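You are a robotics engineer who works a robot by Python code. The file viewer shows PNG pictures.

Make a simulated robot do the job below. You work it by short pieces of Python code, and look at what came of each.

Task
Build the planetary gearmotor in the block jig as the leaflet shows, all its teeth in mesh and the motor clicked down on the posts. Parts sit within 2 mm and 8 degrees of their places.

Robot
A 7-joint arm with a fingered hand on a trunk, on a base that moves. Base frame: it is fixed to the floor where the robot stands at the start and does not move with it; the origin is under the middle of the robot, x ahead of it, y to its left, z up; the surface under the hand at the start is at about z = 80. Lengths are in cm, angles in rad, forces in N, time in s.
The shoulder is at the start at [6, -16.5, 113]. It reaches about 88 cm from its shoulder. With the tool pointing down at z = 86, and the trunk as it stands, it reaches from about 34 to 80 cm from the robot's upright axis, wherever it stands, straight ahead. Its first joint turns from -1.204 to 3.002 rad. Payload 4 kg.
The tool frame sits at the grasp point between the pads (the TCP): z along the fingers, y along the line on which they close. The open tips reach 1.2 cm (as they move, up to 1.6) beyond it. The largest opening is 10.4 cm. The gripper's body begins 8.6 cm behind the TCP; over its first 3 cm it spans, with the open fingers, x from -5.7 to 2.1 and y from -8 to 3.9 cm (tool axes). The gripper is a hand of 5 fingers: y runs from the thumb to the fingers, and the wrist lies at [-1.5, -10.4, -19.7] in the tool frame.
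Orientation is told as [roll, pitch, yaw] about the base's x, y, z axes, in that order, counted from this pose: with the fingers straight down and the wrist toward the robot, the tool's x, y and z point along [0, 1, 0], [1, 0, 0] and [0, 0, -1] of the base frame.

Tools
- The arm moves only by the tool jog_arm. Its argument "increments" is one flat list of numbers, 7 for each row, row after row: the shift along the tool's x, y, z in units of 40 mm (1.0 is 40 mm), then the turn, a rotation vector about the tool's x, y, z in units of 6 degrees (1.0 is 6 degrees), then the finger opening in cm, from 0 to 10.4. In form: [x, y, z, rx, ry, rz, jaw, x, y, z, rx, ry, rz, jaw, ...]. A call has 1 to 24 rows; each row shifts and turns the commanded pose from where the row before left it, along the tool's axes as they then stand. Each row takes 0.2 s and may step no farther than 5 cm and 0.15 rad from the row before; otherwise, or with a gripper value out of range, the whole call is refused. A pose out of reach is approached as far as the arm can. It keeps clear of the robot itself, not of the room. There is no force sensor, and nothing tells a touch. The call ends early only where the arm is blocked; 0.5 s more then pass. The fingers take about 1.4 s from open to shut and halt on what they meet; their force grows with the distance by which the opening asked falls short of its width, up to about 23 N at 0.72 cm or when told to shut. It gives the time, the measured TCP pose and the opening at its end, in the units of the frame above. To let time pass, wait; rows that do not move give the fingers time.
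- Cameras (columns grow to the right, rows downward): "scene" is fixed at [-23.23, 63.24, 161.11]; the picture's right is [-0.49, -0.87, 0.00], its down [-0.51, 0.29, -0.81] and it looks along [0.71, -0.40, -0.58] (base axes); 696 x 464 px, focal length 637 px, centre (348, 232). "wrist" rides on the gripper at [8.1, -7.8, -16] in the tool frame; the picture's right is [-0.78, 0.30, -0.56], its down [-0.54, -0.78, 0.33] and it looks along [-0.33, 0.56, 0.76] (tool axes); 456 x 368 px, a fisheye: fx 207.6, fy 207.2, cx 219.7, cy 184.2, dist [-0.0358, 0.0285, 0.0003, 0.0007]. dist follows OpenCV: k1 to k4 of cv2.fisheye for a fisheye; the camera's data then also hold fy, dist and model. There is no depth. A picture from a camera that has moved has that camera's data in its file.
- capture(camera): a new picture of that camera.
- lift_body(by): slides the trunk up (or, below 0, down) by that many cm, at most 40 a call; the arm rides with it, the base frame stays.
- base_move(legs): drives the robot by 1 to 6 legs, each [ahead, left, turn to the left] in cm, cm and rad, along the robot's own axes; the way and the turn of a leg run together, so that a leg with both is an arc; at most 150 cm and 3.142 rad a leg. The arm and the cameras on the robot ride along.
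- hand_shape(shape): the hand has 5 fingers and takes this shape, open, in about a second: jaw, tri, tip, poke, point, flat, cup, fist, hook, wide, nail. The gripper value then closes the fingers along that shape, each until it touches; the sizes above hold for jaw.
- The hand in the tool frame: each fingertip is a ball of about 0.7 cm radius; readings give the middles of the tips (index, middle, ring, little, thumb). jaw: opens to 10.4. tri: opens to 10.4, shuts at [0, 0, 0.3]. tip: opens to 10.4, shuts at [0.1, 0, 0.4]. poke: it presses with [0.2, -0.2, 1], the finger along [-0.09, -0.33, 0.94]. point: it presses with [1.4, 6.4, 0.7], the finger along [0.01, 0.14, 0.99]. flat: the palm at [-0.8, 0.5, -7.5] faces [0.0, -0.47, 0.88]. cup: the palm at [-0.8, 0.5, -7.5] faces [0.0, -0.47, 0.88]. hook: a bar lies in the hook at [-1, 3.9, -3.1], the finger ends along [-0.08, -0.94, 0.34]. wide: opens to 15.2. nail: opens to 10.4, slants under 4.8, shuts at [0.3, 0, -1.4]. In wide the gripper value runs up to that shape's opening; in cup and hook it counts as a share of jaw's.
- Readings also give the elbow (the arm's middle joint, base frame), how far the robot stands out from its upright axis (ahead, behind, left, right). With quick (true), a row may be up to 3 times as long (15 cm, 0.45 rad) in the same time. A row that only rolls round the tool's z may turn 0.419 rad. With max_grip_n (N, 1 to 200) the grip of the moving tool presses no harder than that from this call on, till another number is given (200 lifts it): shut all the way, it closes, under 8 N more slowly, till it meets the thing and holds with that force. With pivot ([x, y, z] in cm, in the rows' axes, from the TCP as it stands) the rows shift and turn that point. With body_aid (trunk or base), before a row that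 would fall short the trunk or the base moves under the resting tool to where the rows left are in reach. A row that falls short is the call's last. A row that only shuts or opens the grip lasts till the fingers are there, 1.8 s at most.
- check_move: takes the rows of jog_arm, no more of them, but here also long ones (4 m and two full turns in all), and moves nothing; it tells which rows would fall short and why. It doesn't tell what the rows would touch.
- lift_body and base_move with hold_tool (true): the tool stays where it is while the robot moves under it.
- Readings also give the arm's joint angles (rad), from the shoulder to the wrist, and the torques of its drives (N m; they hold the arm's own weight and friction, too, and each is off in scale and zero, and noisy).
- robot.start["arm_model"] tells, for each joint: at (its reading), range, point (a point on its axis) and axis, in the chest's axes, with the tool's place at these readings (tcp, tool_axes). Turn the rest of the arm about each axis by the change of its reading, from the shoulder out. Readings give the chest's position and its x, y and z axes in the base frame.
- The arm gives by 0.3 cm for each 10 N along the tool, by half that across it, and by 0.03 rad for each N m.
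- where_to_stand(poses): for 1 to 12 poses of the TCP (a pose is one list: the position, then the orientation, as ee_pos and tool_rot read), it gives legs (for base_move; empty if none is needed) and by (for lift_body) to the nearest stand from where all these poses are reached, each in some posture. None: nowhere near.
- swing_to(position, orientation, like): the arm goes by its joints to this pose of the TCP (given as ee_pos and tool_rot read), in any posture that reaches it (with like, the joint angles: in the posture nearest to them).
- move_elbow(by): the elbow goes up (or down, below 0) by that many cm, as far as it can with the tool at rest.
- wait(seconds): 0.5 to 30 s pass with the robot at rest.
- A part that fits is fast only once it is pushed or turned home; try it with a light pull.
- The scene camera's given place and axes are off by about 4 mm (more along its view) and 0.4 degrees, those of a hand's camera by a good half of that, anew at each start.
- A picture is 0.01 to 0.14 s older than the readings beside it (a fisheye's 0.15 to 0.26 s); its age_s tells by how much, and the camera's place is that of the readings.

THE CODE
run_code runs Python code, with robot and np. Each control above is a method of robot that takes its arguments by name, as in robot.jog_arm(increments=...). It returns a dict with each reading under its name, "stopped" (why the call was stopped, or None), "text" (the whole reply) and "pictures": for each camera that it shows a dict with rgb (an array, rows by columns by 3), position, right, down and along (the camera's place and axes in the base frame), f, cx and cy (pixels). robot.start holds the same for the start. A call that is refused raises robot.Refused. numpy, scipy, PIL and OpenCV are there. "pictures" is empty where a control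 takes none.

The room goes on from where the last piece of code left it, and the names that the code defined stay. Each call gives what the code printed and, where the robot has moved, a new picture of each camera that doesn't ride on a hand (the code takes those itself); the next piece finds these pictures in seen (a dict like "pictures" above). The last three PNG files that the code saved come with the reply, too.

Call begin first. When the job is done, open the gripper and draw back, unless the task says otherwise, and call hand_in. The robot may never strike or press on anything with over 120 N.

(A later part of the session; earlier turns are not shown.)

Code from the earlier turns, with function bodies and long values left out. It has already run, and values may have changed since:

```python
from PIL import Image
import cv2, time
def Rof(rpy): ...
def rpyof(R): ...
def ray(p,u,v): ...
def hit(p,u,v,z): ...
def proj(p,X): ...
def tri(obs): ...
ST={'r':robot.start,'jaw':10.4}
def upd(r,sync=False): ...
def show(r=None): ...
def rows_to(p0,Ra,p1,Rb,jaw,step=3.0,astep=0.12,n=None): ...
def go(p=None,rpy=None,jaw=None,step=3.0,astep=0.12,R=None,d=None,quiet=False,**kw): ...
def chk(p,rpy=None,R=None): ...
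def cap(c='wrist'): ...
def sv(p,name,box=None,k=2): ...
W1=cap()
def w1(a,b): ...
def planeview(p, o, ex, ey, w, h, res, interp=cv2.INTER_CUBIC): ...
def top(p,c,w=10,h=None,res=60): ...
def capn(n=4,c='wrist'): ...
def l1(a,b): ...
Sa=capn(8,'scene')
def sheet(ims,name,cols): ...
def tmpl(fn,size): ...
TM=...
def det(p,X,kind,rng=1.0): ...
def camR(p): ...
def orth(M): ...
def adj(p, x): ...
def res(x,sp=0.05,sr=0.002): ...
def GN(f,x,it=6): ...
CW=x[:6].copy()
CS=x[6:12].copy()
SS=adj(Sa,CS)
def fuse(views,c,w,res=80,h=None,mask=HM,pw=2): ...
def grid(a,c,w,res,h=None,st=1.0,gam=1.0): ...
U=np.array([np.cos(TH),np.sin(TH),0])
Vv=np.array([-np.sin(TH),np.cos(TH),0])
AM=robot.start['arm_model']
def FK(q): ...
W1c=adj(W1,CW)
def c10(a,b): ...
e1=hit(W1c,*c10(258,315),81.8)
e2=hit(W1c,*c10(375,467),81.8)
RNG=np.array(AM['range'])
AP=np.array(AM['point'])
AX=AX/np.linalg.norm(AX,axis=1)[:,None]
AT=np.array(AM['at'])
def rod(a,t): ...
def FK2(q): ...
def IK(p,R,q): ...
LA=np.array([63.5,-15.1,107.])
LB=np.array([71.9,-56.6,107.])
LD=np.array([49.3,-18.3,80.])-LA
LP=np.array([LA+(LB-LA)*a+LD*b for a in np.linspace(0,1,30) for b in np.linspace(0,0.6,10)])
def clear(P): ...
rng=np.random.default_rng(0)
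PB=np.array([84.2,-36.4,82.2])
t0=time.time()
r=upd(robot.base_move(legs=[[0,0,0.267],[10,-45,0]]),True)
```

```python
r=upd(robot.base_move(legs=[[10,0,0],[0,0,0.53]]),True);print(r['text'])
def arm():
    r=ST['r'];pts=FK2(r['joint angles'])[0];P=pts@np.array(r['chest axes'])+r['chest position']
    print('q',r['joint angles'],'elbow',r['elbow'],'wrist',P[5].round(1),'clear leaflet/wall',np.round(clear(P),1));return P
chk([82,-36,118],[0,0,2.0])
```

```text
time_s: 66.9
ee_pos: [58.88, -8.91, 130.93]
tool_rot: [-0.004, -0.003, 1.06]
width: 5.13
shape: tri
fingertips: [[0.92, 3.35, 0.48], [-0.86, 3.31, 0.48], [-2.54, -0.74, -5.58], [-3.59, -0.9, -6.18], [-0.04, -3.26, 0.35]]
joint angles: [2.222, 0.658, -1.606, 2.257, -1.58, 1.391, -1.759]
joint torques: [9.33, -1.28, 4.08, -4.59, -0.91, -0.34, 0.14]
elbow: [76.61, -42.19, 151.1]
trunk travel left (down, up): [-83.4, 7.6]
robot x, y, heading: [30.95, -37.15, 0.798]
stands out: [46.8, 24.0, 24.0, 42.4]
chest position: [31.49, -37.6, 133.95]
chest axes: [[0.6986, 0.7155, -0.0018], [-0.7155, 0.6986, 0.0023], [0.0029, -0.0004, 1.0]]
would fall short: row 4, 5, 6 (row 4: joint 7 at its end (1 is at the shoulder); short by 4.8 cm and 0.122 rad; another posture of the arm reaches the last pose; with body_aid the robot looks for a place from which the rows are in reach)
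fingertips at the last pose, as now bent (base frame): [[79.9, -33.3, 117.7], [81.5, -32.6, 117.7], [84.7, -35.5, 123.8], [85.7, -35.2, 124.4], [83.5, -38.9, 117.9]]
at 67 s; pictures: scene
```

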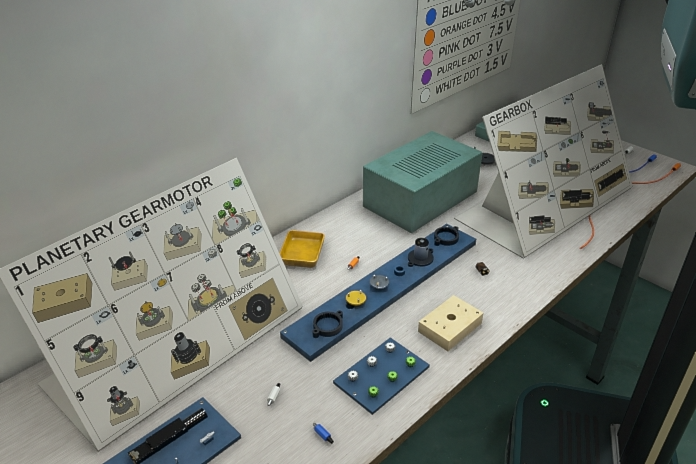

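```python
r=ST['r'];Rz=np.array(r['chest axes']).T;C0=np.array(r['chest position'])
def sols(p,rpy,cz,n=60):
    C=np.array([C0[0],C0[1],cz]);o=[]
    for k in range(n):
        q,pts=IK(Rz.T@(np.array(p)-C),Rz.T@Rof(rpy),rng.uniform(RNG[:,0],RNG[:,1]))
        if q is None or q[2]>0: continue
        P=pts@Rz.T+C;o.append((clear(P),q,P[3]))
    o.sort(key=lambda a:-a[0][0]);return o
for yaw in (2.0,-1.0):
  for cz,z in ((116,82.2),(128,82.2),(141,82.2),(141,114)):
    print(yaw,cz,z)
    for c,q,e in sols([84.2,-36.4,z],[0,0,yaw],cz)[:8:2]: print('   ',np.round(c,1),q.round(2),e.round(0),round(84.5-e@U,1))
```

```text
2.0 116 82.2
    [16.5  9.7] [-0.87  2.47 -0.48  1.76  0.82  0.83  0.42] [ 77. -45. 131.] 21.8
    [16.5  9.7] [-0.87  2.47 -0.48  1.76  0.82  0.83  0.42] [ 77. -45. 131.] 21.8
    [16.4  9.7] [-0.85  2.44 -0.47  1.76  0.77  0.81  0.45] [ 77. -46. 131.] 22.1
    [15.5  9.7] [-0.72  2.24 -0.37  1.76 -2.76 -0.68 -2.4 ] [ 77. -53. 130.] 24.3
2.0 128 82.2
    [14.   9.7] [ 1.58  1.33 -2.47  1.54  2.7  -0.61 -1.92] [ 77. -61. 127.] 26.4
    [13.1  9.7] [ 1.37  1.38 -2.19  1.54 -0.58  0.64  1.32] [ 76. -62. 125.] 27.5
    [12.5  9.7] [ 1.15  1.4  -1.93  1.54 -0.68  0.67  1.39] [ 76. -63. 124.] 28.3
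    [11.3  9.7] [ 0.65  1.4  -1.34  1.54 -0.84  0.73  1.49] [ 74. -65. 122.] 29.9
2.0 141 82.2
    [16.6  9.7] [ 1.15  0.98 -2.47  1.13  0.31  0.65  0.62] [ 79. -52. 131.] 21.9
    [16.6  9.7] [ 1.15  0.98 -2.47  1.13  0.31  0.65  0.62] [ 79. -52. 131.] 21.9
    [15.6  9.7] [ 0.97  1.07 -2.11  1.13 -0.06  0.63  0.83] [ 78. -55. 130.] 24.0
    [15.4  9.7] [ 0.93  1.08 -2.05  1.13 -0.12  0.63  0.87] [ 77. -55. 130.] 24.4
2.0 141 114
    [29.4  9.7] [ 0.81  1.68 -1.1   1.83 -0.91  1.02  1.82] [ 71. -69. 143.] 34.5
    [29.4  9.7] [-0.51  2.35 -0.5   1.83 -2.76 -0.78 -2.33] [ 74. -53. 160.] 27.2
    [29.4  9.7] [-0.05  1.88 -0.46  1.83 -0.58  0.84  1.58] [ 72. -66. 150.] 32.4
    [29.4  9.7] [ 0.82  1.68 -1.11  1.83 -0.91  1.02  1.83] [ 71. -69. 143.] 34.5
-1.0 116 82.2
    [ 9.8 16.5] [ 1.91  1.13 -2.47  2.07 -1.98  1.59 -0.34] [ 79. -55. 120.] 22.4
    [ 9.8 16.5] [ 1.91  1.13 -2.47  2.07  1.16 -1.59  2.8 ] [ 79. -55. 120.] 22.4
    [ 8.3 16.5] [ 1.54  1.24 -2.01  2.07  1.05 -1.76  2.71] [ 79. -58. 115.] 23.9
    [ 6.2 16.5] [ 1.3   1.26 -1.73  2.07 -2.14  1.83 -0.47] [ 78. -59. 112.] 24.7
-1.0 128 82.2
    [10.7 16.5] [ 1.52  0.98 -2.39  1.84 -2.11  1.39 -0.23] [ 81. -50. 125.] 19.8
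    [10.4 16.5] [ 1.39  1.04 -2.2   1.84 -2.17  1.47 -0.28] [ 80. -52. 123.] 20.9
    [ 9.3 16.5] [ 1.04  1.11 -1.74  1.84  0.84 -1.62  2.74] [ 78. -55. 119.] 23.6
    [ 1.  16.5] [ 0.26  0.97 -0.71  1.84  0.46 -1.89  2.39] [ 71. -59. 109.] 31.4
-1.0 141 82.2
    [10.8 16.5] [ 1.24  0.71 -2.47  1.45 -2.08  1.1  -0.14] [ 80. -42. 131.] 18.9
    [10.8 16.5] [ 1.24  0.71 -2.47  1.45 -2.08  1.1  -0.14] [ 80. -42. 131.] 18.9
    [10.5 16.5] [ 1.07  0.82 -2.16  1.45  0.92 -1.24  2.9 ] [ 79. -47. 128.] 20.9
    [ 9.3 16.5] [ 0.75  0.89 -1.65  1.45  0.71 -1.41  2.74] [ 76. -51. 124.] 24.8
-1.0 141 114
    [25.4 16.5] [ 2.12  1.19 -2.47  2.14  1.25 -1.73  2.71] [ 78. -58. 147.] 24.3
    [25.4 16.5] [ 1.84  1.27 -2.13  2.14  1.18 -1.86  2.66] [ 78. -59. 143.] 24.8
at 67 s; pictures: none, as the robot has not moved
```

```python
r=upd(robot.lift_body(by=7),True);show()
C=np.array(r['chest position'])
tp=np.array([66,-22,132.])
q,pts=IK(Rz.T@(tp-C),Rz.T@Rof([0,0,2.0]),[1.2,1.3,-1.2,2.0,-0.91,1.02,1.82]);print(q)
q0=np.array(r['joint angles'])
for a in np.linspace(0,1,7):
    pts,_,t,_=FK2(q0+(q-q0)*a);t=Rz@t+C;P=pts@Rz.T+C;print(t.round(0),round(t@U),P[3].round(0),round(P[3]@U),P[5].round(0))
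```

```text
t 68.4 pos [58.93, -8.9, 137.94] rot [-0.004, -0.003, 1.063] w 5.13 stop None | cmd [ 58.93  -8.9  137.94] [-0.004 -0.003  1.063]
None
Traceback (most recent call last):
  File "code20", line 8, in <module>
    pts,_,t,_=FK2(q0+(q-q0)*a);t=Rz@t+C;P=pts@Rz.T+C;print(t.round(0),round(t@U),P[3].round(0),round(P[3]@U),P[5].round(0))
                      ~^~~
TypeError: unsupported operand type(s) for -: 'NoneType' and 'float'
at 68 s; pictures: scene
```

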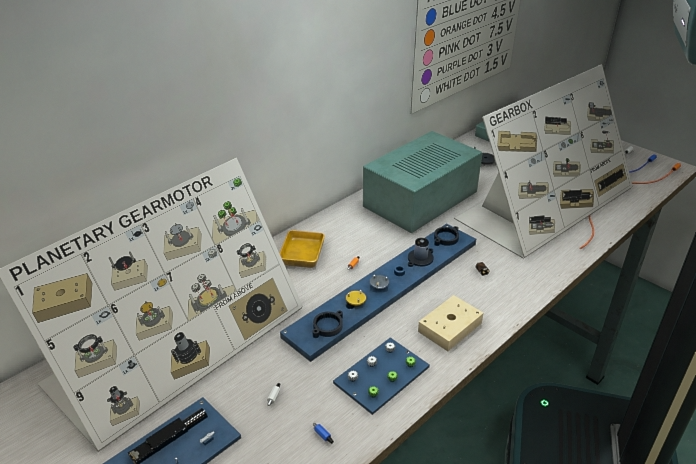

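```python
def simswing(q):
    q0=np.array(ST['r']['joint angles'])
    for a in np.linspace(0,1,7):
        pts,_,t,Rt=FK2(q0+(q-q0)*a);cam=Rz@(t+Rt@[8.1,-7.8,-16])+C;t=Rz@t+C;P=pts@Rz.T+C;print('  tcp',t.round(0),round(t@U),'elb',P[3].round(0),round(P[3]@U),'wr',P[5].round(0),round(P[5]@U),'cam',round(cam@U))
for tp in ([66,-22,122.],[72,-28,122.],[76,-34,122.]):
    q,pts=IK(Rz.T@(tp-C),Rz.T@Rof([0,0,2.0]),[0.81,1.68,-1.1,1.83,-0.91,1.02,1.82]);print(tp,q)
    if q is not None: simswing(q)
```

```text
[66, -22, 122.0] [ 0.91426107  1.34883826 -0.82348468  2.38146004 -1.43982068  1.11053122
  2.89509597]
  tcp [ 59.  -9. 138.] 54 elb [ 77. -42. 158.] 63 wr [ 55. -19. 158.] 48 cam 43
  tcp [ 57.  -7. 137.] 53 elb [ 79. -44. 152.] 65 wr [ 59. -20. 156.] 51 cam 52
  tcp [ 60.  -6. 136.] 56 elb [ 81. -46. 146.] 66 wr [ 62. -21. 153.] 55 cam 62
  tcp [ 64.  -8. 134.] 60 elb [ 81. -50. 141.] 65 wr [ 66. -23. 150.] 57 cam 67
  tcp [ 67. -12. 129.] 62 elb [ 80. -54. 138.] 63 wr [ 68. -25. 147.] 59 cam 63
  tcp [ 68. -17. 125.] 61 elb [ 78. -58. 136.] 60 wr [ 70. -28. 144.] 61 cam 55
  tcp [ 66. -22. 122.] 58 elb [ 76. -62. 136.] 57 wr [ 72. -31. 142.] 61 cam 51
[72, -28, 122.0] [ 0.87998788  1.63313103 -0.86783791  2.26909096 -1.15176312  1.01924544
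  2.47781711]
  tcp [ 59.  -9. 138.] 54 elb [ 77. -42. 158.] 63 wr [ 55. -19. 158.] 48 cam 43
  tcp [ 58.  -8. 137.] 54 elb [ 80. -45. 151.] 65 wr [ 60. -20. 156.] 53 cam 54
  tcp [ 62.  -8. 136.] 58 elb [ 81. -50. 145.] 65 wr [ 66. -22. 153.] 58 cam 65
  tcp [ 68. -10. 133.] 62 elb [ 80. -55. 141.] 63 wr [ 71. -25. 149.] 61 cam 70
  tcp [ 72. -16. 128.] 65 elb [ 78. -60. 139.] 59 wr [ 74. -29. 146.] 64 cam 67
  tcp [ 73. -22. 124.] 65 elb [ 75. -65. 139.] 55 wr [ 76. -33. 143.] 65 cam 60
  tcp [ 72. -28. 122.] 62 elb [ 72. -68. 142.] 51 wr [ 78. -37. 142.] 65 cam 55
[76, -34, 122.0] [ 0.88565932  1.82227499 -0.96419143  2.1629936  -0.9340872   1.02656297
  2.13435938]
  tcp [ 59.  -9. 138.] 54 elb [ 77. -42. 158.] 63 wr [ 55. -19. 158.] 48 cam 43
  tcp [ 59.  -9. 137.] 55 elb [ 80. -46. 151.] 65 wr [ 62. -20. 156.] 54 cam 55
  tcp [ 64.  -9. 135.] 59 elb [ 80. -52. 145.] 64 wr [ 69. -23. 152.] 60 cam 68
  tcp [ 70. -13. 132.] 64 elb [ 79. -58. 141.] 61 wr [ 74. -27. 148.] 64 cam 73
  tcp [ 75. -19. 127.] 67 elb [ 76. -64. 140.] 56 wr [ 78. -32. 145.] 67 cam 70
  tcp [ 77. -27. 123.] 67 elb [ 72. -68. 142.] 51 wr [ 81. -38. 142.] 68 cam 62
  tcp [ 76. -34. 122.] 64 elb [ 68. -71. 146.] 47 wr [ 82. -43. 142.] 68 cam 58
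at 68 s; pictures: none, as the robot has not moved
```

```python
r=upd(robot.swing_to(position=[72,-28,122],orientation=[0,0,2.0],like=[0.88,1.633,-0.868,2.269,-1.15,1.02,2.478]),True);show();arm()
chk([83,-36,114],[0,0,2.0])
go([83,-36,114],[0,0,2.0],jaw=7.5);arm()
B=[capn(2)];sv(B[0],'a.png',k=2.5)
```

```text
t 73.8 pos [72.05, -28.17, 121.99] rot [-0.002, 0.001, 2.001] w 5.13 stop None | cmd [ 72.05 -28.17 121.99] [-2.000e-03  1.000e-03  2.001e+00]
q [1.279, 1.62, -1.281, 2.283, -1.196, 1.019, 2.494] elbow [72.03, -68.52, 142.06] wrist [ 77.4 -36.9 142.1] clear leaflet/wall [31.9 19.5]
every row is in reach
fingertips at the last pose, as now bent (base frame): [[80.7, -33.2, 113.6], [82.4, -32.5, 113.6], [85.5, -35.5, 119.6], [86.6, -35.2, 120.2], [84.3, -38.9, 113.7]]
t 75.7 pos [82.85, -36.1, 114.0] rot [0.001, 0.0, 2.003] w 7.6 stop None | cmd [ 83. -36. 114.] [0. 0. 2.]
q [1.145, 1.695, -1.403, 1.904, -0.979, 1.018, 1.897] elbow [70.11, -69.83, 142.02] wrist [ 88.3 -45.  134. ] clear leaflet/wall [28.7 11.2]
at 76 s; pictures: scene, a.png
```

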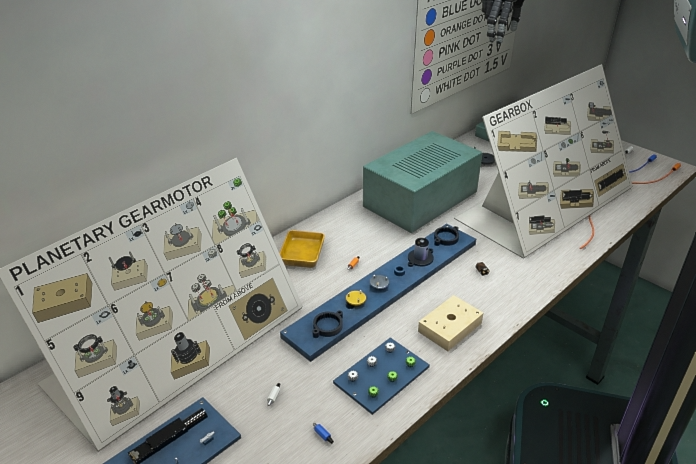

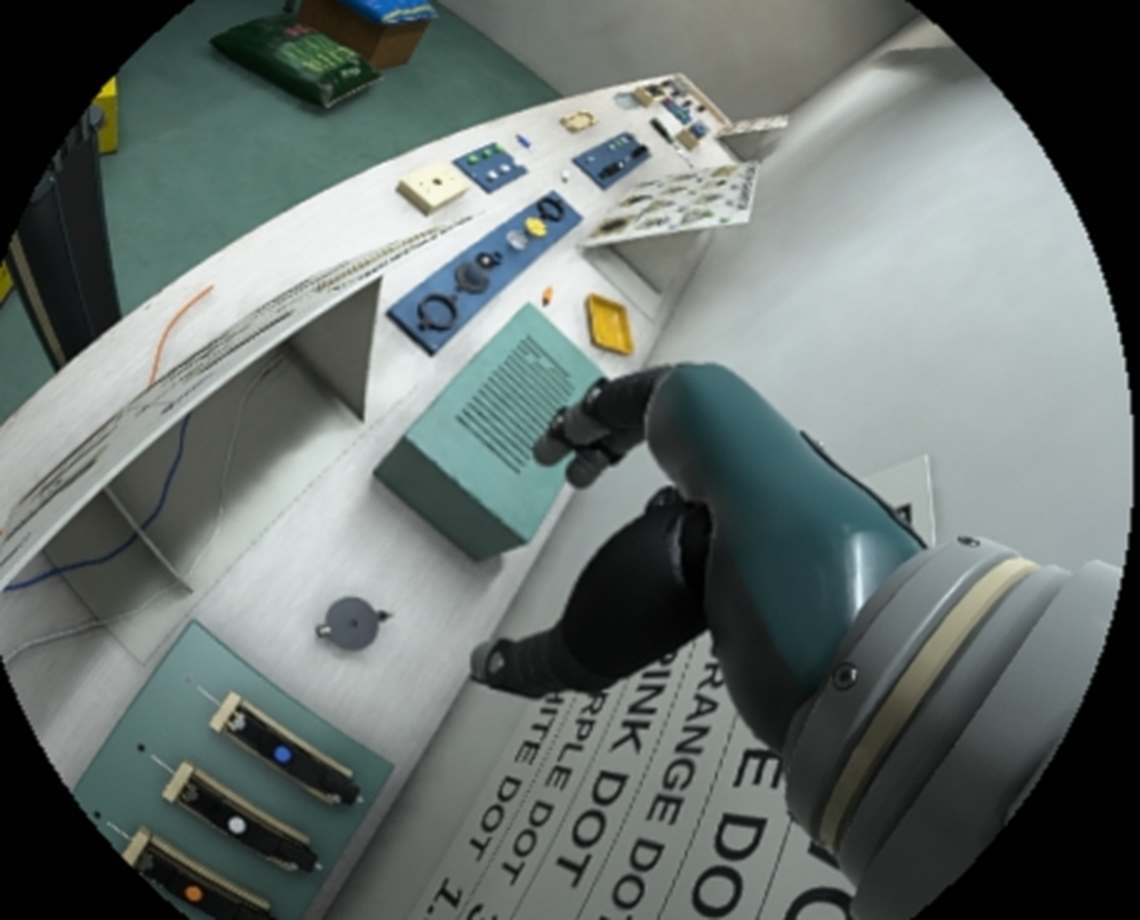

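```python
b=adj(B[0],CW)
for a in [(507,605),(420,740),(340,890),(660,330)]:
    X=hit(b,a[0]/2.5,a[1]/2.5,80);print(X.round(1),X@U)
print(tri([(W1c,*w1(214,527)[1:]),(SS,483,116)]),tri([(W1c,*w1(691,670)[1:]),(SS,601,65)]))
go([83.5,-36,104]);arm();B.append(capn(2))
go([83.5,-36,97]);arm();B.append(capn(2))
sheet([grid(top(adj(q,CW),[84.2,-36.4,81.8],12,res=40),[84.2,-36.4,0],12,40,gam=0.7) for q in B],'a.png',3)
sv(B[-1],'b.png',k=2.5)
```

```text
[ 93.4 -21.2  80. ] 84.46541604800235
[ 97.4 -38.7  80. ] 83.75168524392978
[103.2 -56.1  80. ] 84.75814001509998
[77.8 35.7 80. ] 84.43637133338255
(array([ 63.55722287, -15.02545283, 106.60128625]), [array([-0. , -0.2]), array([0.1, 0.1])]) (array([ 72.24951097, -57.06156997, 105.97661019]), [array([-0.6, -0.6]), array([ 1. , -0.4])])
t 76.9 pos [83.45, -35.85, 104.0] rot [0.001, 0.002, 2.003] w 7.62 stop None | cmd [ 83.5 -36.  104. ] [0. 0. 2.]
q [1.0, 1.569, -1.529, 1.773, -0.939, 0.808, 1.709] elbow [72.77, -67.19, 140.03] wrist [ 88.8 -44.8 123.8] clear leaflet/wall [22.  10.7]
t 78.1 pos [83.43, -35.85, 96.92] rot [0.001, 0.0, 2.003] w 7.62 stop None | cmd [ 83.5 -36.   97. ] [0. 0. 2.]
q [0.894, 1.454, -1.581, 1.642, -0.85, 0.696, 1.548] elbow [74.6, -64.99, 136.91] wrist [ 88.8 -44.7 116.9] clear leaflet/wall [19.  10.6]
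at 78 s; pictures: scene, a.png, b.png
```

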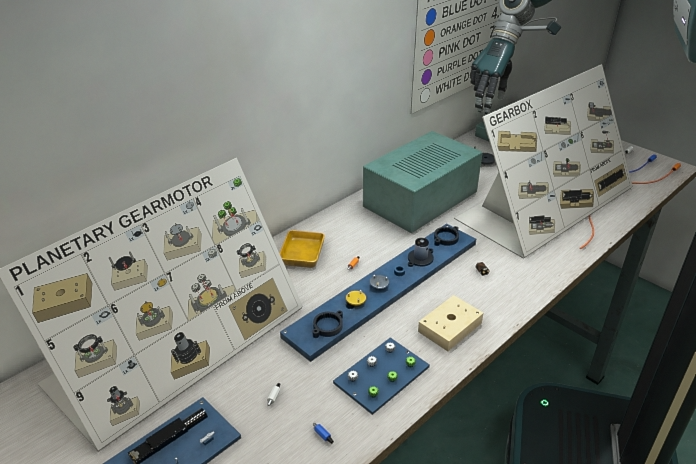

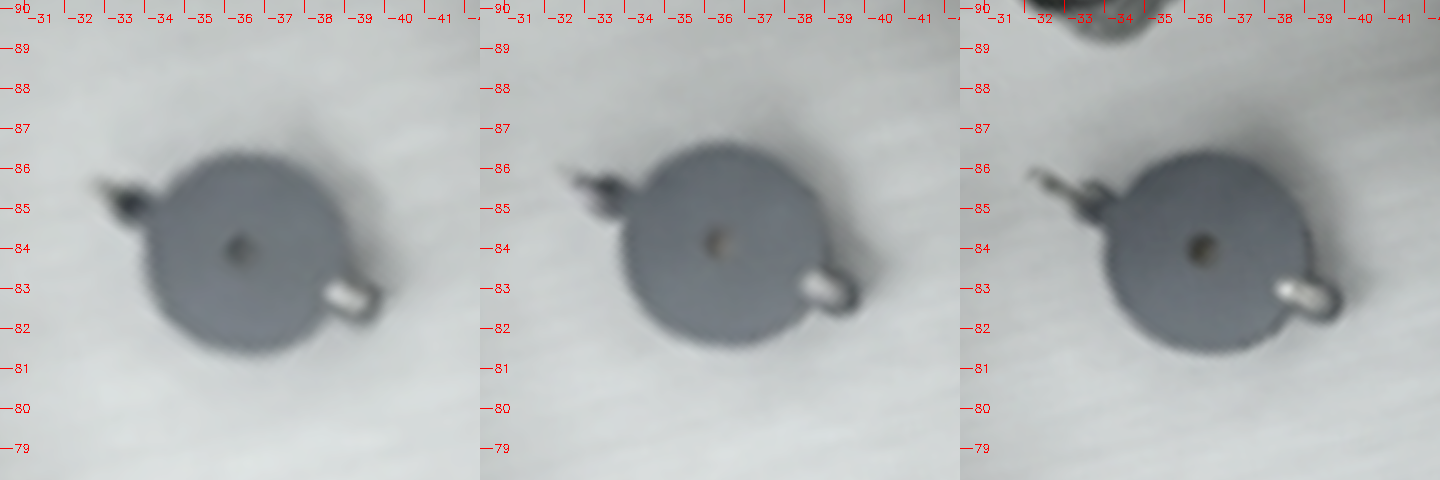

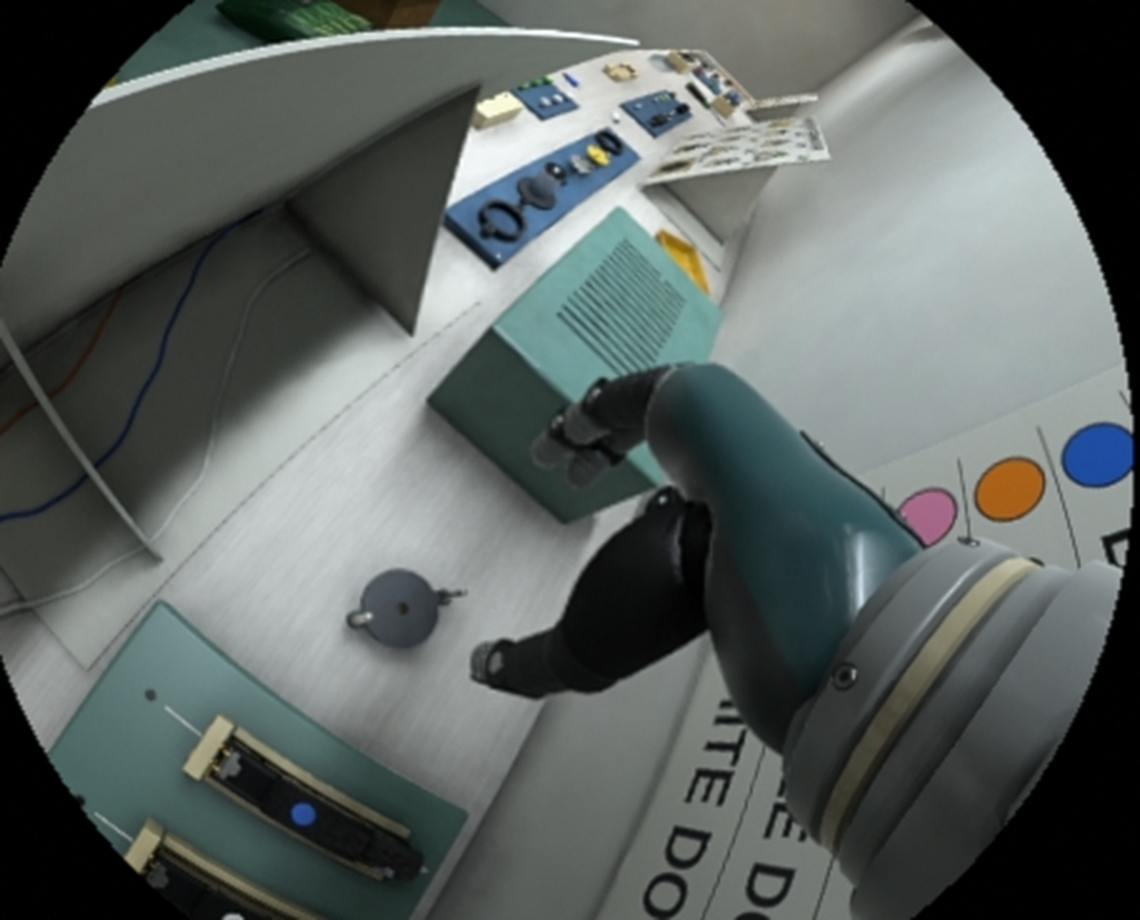

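```python
def vframe(p,c):
    a=np.array(c,float)-p['position'];a/=np.linalg.norm(a)
    ex=np.cross(a,[0,0,1.]);ex/=np.linalg.norm(ex);ey=np.cross(a,ex);return a,ex,ey
def circ(c,r,R=np.eye(3),n=90):
    t=np.linspace(0,2*np.pi,n);return np.array(c,float)+(np.c_[r*np.cos(t),r*np.sin(t),0*t])@R.T
def view(p,c,w=9,res=80,curves=(),gam=0.7,h=None):
    c=np.array(c,float);a,ex,ey=vframe(p,c);h=h or w
    im=planeview(p,c,ex,ey,w,h,res);im=np.ascontiguousarray((255*(im/255.)**gam).astype(np.uint8))
    D=(c-p['position'])@a
    for cu in curves:
        col=(255,0,0)
        if isinstance(cu,tuple): cu,col=cu
        d=np.atleast_2d(cu)-p['position'];s_=D/(d@a)
        q=np.c_[((d@ex)*s_+w/2)*res-0.5,((d@ey)*s_+h/2)*res-0.5]
        if len(q)==1: cv2.drawMarker(im,tuple(int(round(t)) for t in q[0]),col,cv2.MARKER_CROSS,9,1)
        else: cv2.polylines(im,[(q*16).round().astype(np.int32)],False,col,1,cv2.LINE_AA,4)
    return im
def unview(p,c,w,res,px,py,h=None):
    c=np.array(c,float);a,ex,ey=vframe(p,c);h=h or w
    X=c+ex*((px+0.5)/res-w/2)+ey*((py+0.5)/res-h/2);return (p,*proj(p,X))
go([83.5,-36,91]);arm();B.append(capn(2))
go([83,-31,94]);B.append(capn(2))
go([83.8,-39,91]);B.append(capn(2))
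go([83.9,-36.5,87.5]);arm();B.append(capn(2))
TM['bh']=(tmpl(lambda r:r<2.55,6.2),lambda a:-a[...,0])
ob=[]
for q in B:
    q=adj(q,CW);d=det(q,[84,-36.5,81.8],'bh');
    if d: print(d[1],d[2].round(2));ob.append((q,*d[0]))
print(tri(ob),tri(ob+[(W1c,*det(W1c,[84,-36.5,81.8],'bh')[0])]))
PB=tri(ob)[0]
S2=adj(capn(6,'scene'),CS)
cv=[circ(PB,2.55),circ(PB,0.35)]
sheet([view(adj(q,CW),PB,10,55,cv) for q in B[3:]]+[view(S2,PB,10,55,cv),view(W1c,PB,10,55,cv)],'a.png',3)
```

```text
t 79.2 pos [83.37, -35.98, 91.23] rot [0.0, 0.0, 2.003] w 7.62 stop None | cmd [ 83.5 -36.   91. ] [0. 0. 2.]
q [0.805, 1.332, -1.616, 1.484, -0.719, 0.634, 1.365] elbow [75.5, -62.06, 134.21] wrist [ 88.9 -45.  111.1] clear leaflet/wall [17.8 10.6]
t 80.0 pos [83.0, -30.75, 94.05] rot [0.001, 0.002, 2.003] w 7.62 stop None | cmd [ 83. -31.  94.] [0. 0. 2.]
t 81.2 pos [83.61, -38.89, 91.03] rot [0.001, -0.002, 2.001] w 7.62 stop None | cmd [ 83.8 -39.   91. ] [0. 0. 2.]
t 82.1 pos [83.84, -36.31, 87.45] rot [0.001, -0.002, 2.001] w 7.62 stop None | cmd [ 83.9 -36.5  87.5] [0. 0. 2.]
q [0.801, 1.257, -1.691, 1.367, -0.578, 0.621, 1.216] elbow [76.27, -60.92, 132.28] wrist [ 89.2 -45.4 107.3] clear leaflet/wall [16.3 10.4]
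0.8547937 [ 83.93 -36.6   81.8 ]
0.8231173 [ 84.17 -36.5   81.8 ]
0.78062356 [ 84.04 -36.58  81.8 ]
0.74904263 [ 84.   -36.66  81.8 ]
0.7798253 [ 84.13 -36.56  81.8 ]
0.75002635 [ 83.99 -36.67  81.8 ]
(array([ 84.08623823, -36.50770167,  81.51081079]), [array([0.4, 0.4]), array([-0.7, -0.3]), array([-0. ,  0.1]), array([0.4, 0. ]), array([-0.4, -0.5]), array([0.2, 0.2])]) (array([ 84.08580742, -36.53408338,  81.62399062]), [array([0.5, 0.4]), array([-0.6, -0.2]), array([0. , 0.1]), array([0.5, 0. ]), array([-0.3, -0.4]), array([0.5, 0.2]), array([-0.1,  0.3])])
at 82 s; pictures: scene, a.png
```

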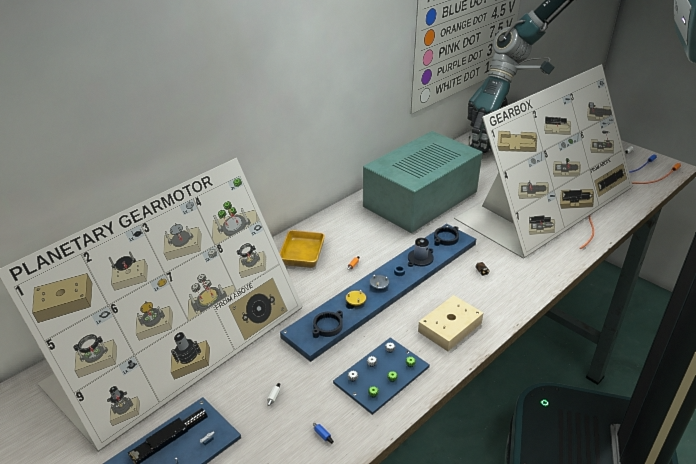

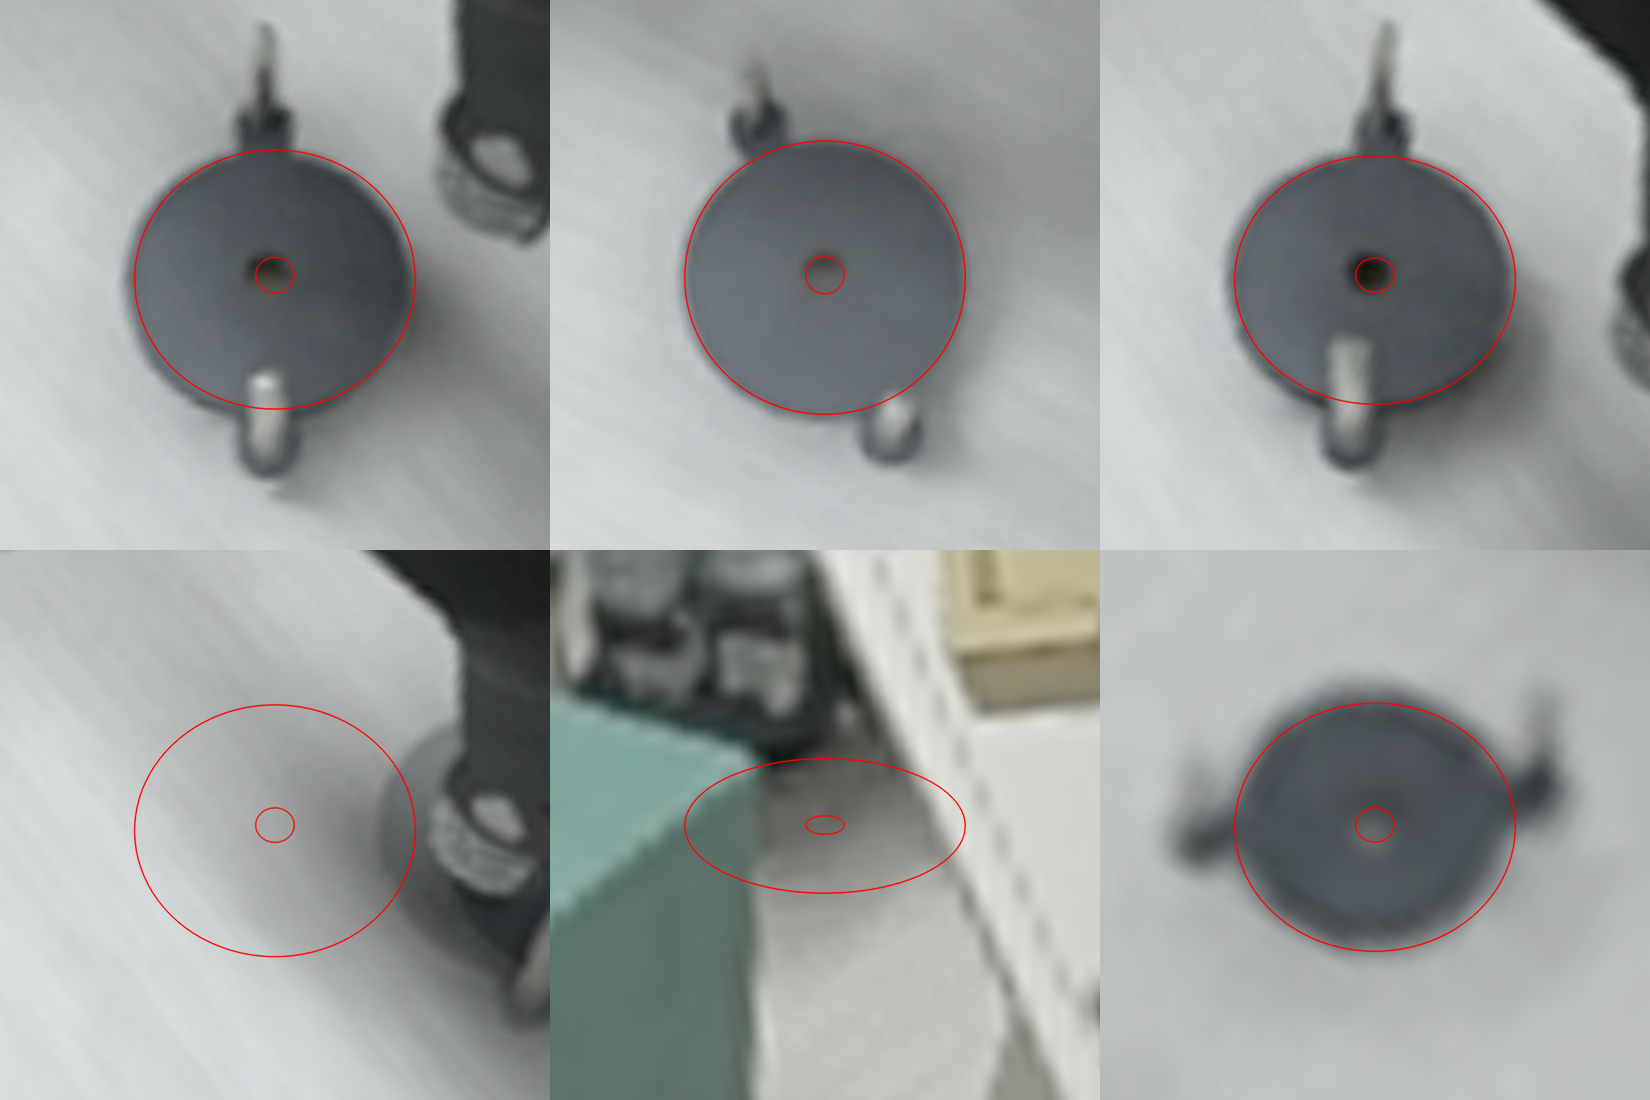

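```python
sheet([cv2.resize(q['rgb'][130:340,100:330],None,fx=3,fy=3,interpolation=cv2.INTER_CUBIC) for q in (B[-2],B[-1],cap())],'a.png',3)
sv(cap('scene'),'b.png',(445,100,525,190),12)
print(ST['r']['text'])
for q in B: print(q['position'],q['ee'],q['age_s'])
```

```text
time_s: 82.1
ee_pos: [83.84, -36.31, 87.45]
tool_rot: [0.001, -0.002, 2.001]
width: 7.62
shape: tri
fingertips: [[0.9, 4.52, 0.41], [-0.88, 4.42, 0.39], [-2.54, -0.74, -5.58], [-3.59, -0.9, -6.18], [-0.01, -4.53, 0.28]]
joint angles: [0.801, 1.257, -1.691, 1.367, -0.578, 0.621, 1.216]
joint torques: [6.57, 10.11, 3.94, 0.69, 0.35, 0.12, 0.1]
elbow: [76.27, -60.92, 132.28]
joints allow a turn about the tool's z of: [4.014, -4.014]
trunk travel left (down, up): [-90.5, 0.5]
robot x, y, heading: [30.95, -37.14, 0.798]
stands out: [44.2, 24.0, 24.0, 55.0]
chest position: [31.68, -37.81, 140.95]
chest axes: [[0.6983, 0.7158, -0.0015], [-0.7158, 0.6983, 0.004], [0.0039, -0.0017, 1.0]]
[ 78.89 -46.43 130.06] [ 82.85 -36.1  114.  ] 0.217
[ 79.48 -46.13 120.27] [ 83.45 -35.85 104.  ] 0.228
[ 79.39 -46.04 113.27] [ 83.43 -35.85  96.92] 0.206
[ 79.49 -46.23 107.36] [ 83.37 -35.98  91.23] 0.202
[ 79.06 -40.98 110.2 ] [ 83.   -30.75  94.05] 0.215
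[ 79.61 -49.24 107.14] [ 83.61 -38.89  91.03] 0.21
[ 79.84 -46.56 103.62] [ 83.84 -36.31  87.45] 0.208
at 82 s; pictures: b.png
```

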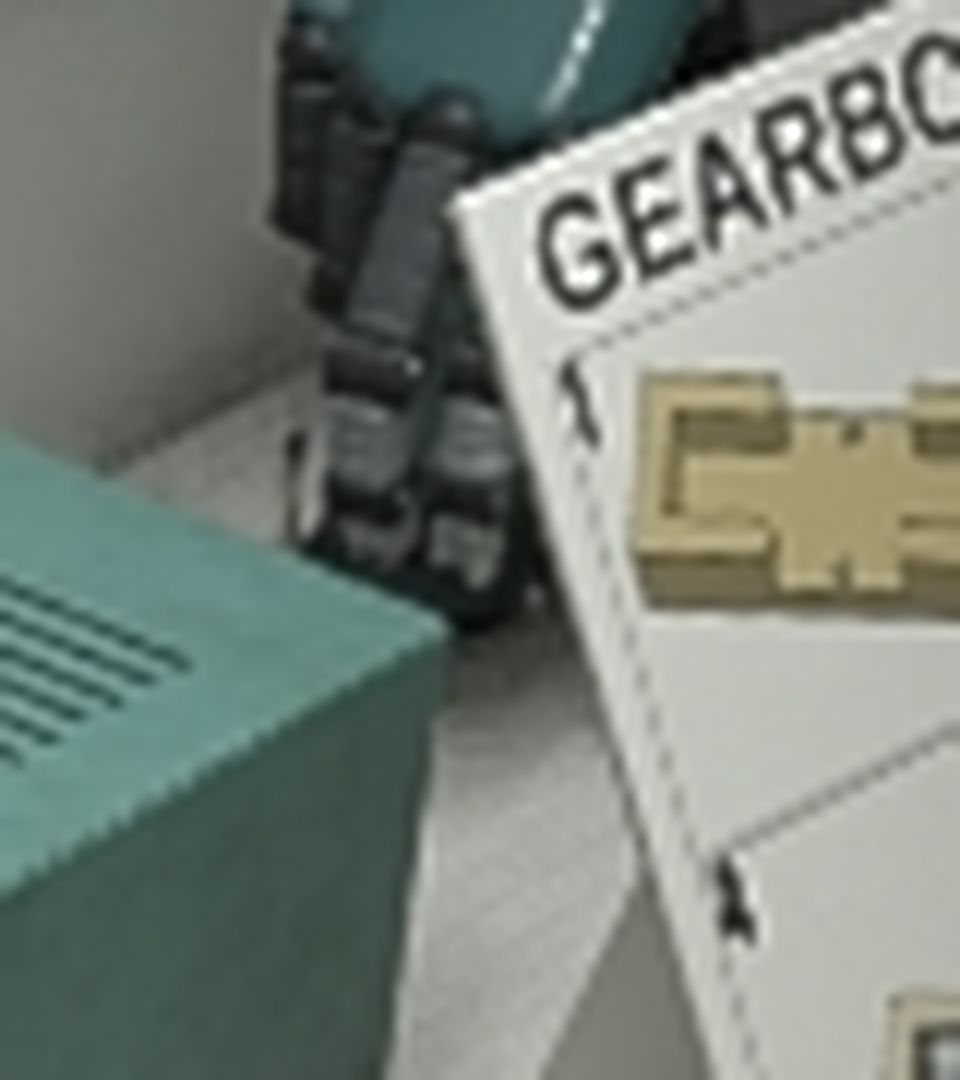

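```python
n=cap()
sheet([cv2.resize(q['rgb'][130:340,100:330],None,fx=2.6,fy=2.6,interpolation=cv2.INTER_CUBIC) for q in (B[-2],B[-1],n)],'a.png',3)
sv(n,'c.png',k=2.5)
```

```text
at 82 s; pictures: a.png, c.png
```

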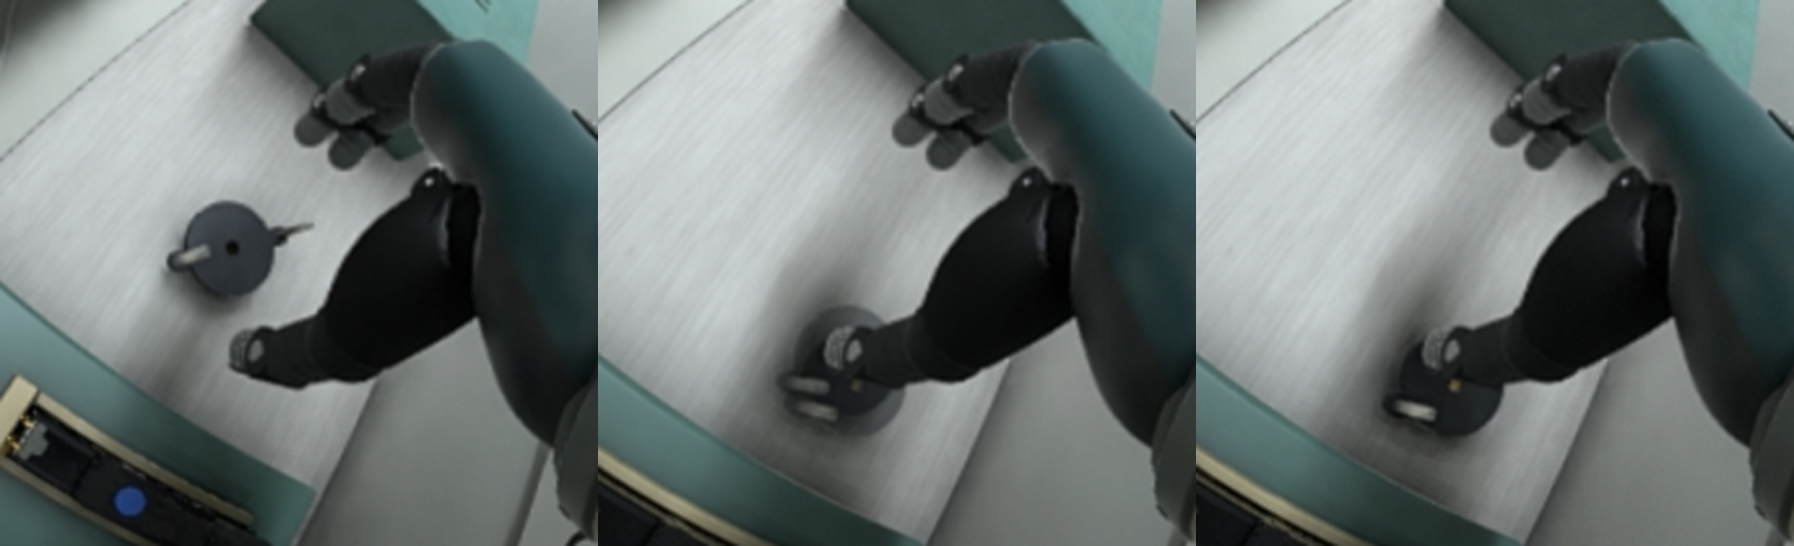

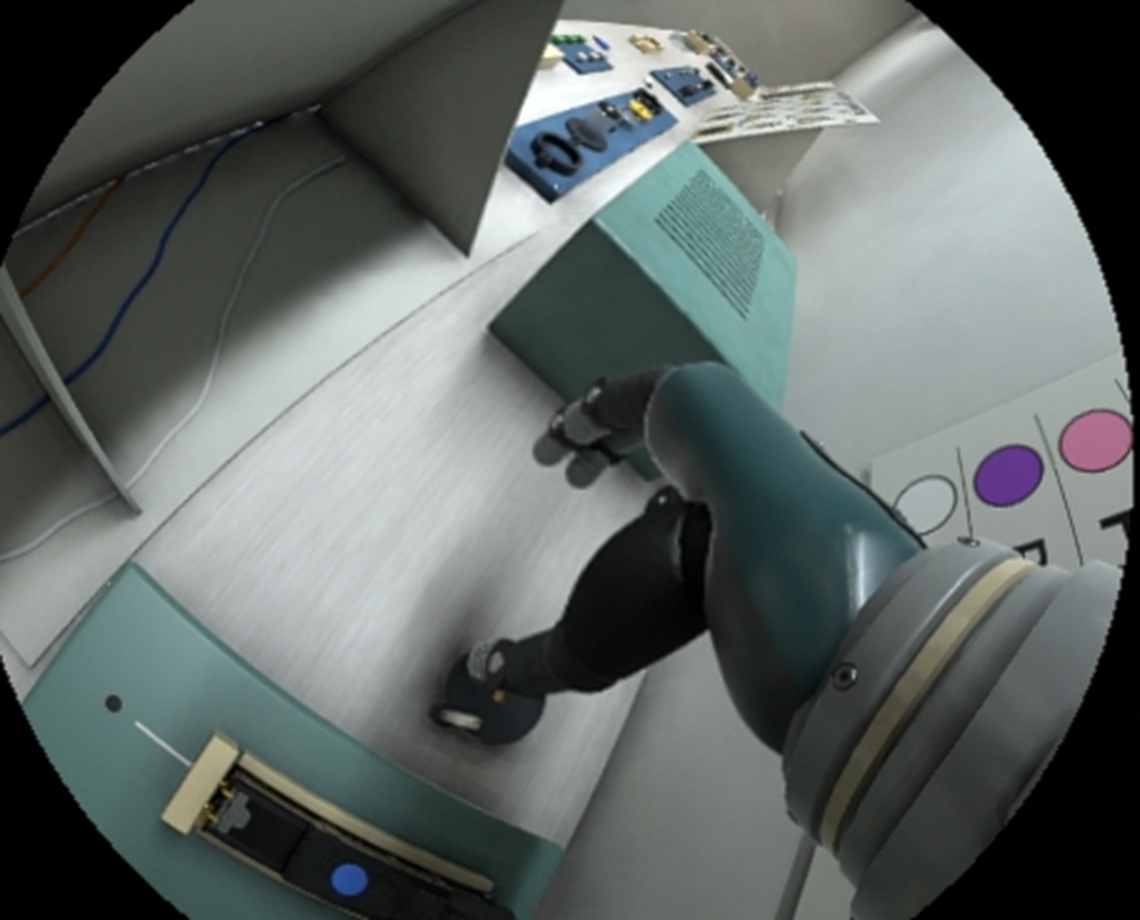

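```python
go([83.9,-36.5,92]);upd(robot.wait(seconds=1.5))
B=[capn(2)]
q=adj(B[0],CW)
Image.fromarray(grid(top(q,[87,-38,81.6],24,res=40),[87,-38,0],24,40,gam=0.7)).save('a.png')
upd(robot.wait(seconds=2));q=adj(cap(),CW)
Image.fromarray(grid(top(q,[87,-38,81.6],24,res=40),[87,-38,0],24,40,gam=0.7)).save('b.png')
```

```text
t 83.2 pos [83.82, -36.43, 91.95] rot [0.001, -0.002, 2.001] w 7.62 stop None | cmd [ 83.9 -36.5  92. ] [0. 0. 2.]
at 87 s; pictures: scene, a.png, b.png
```

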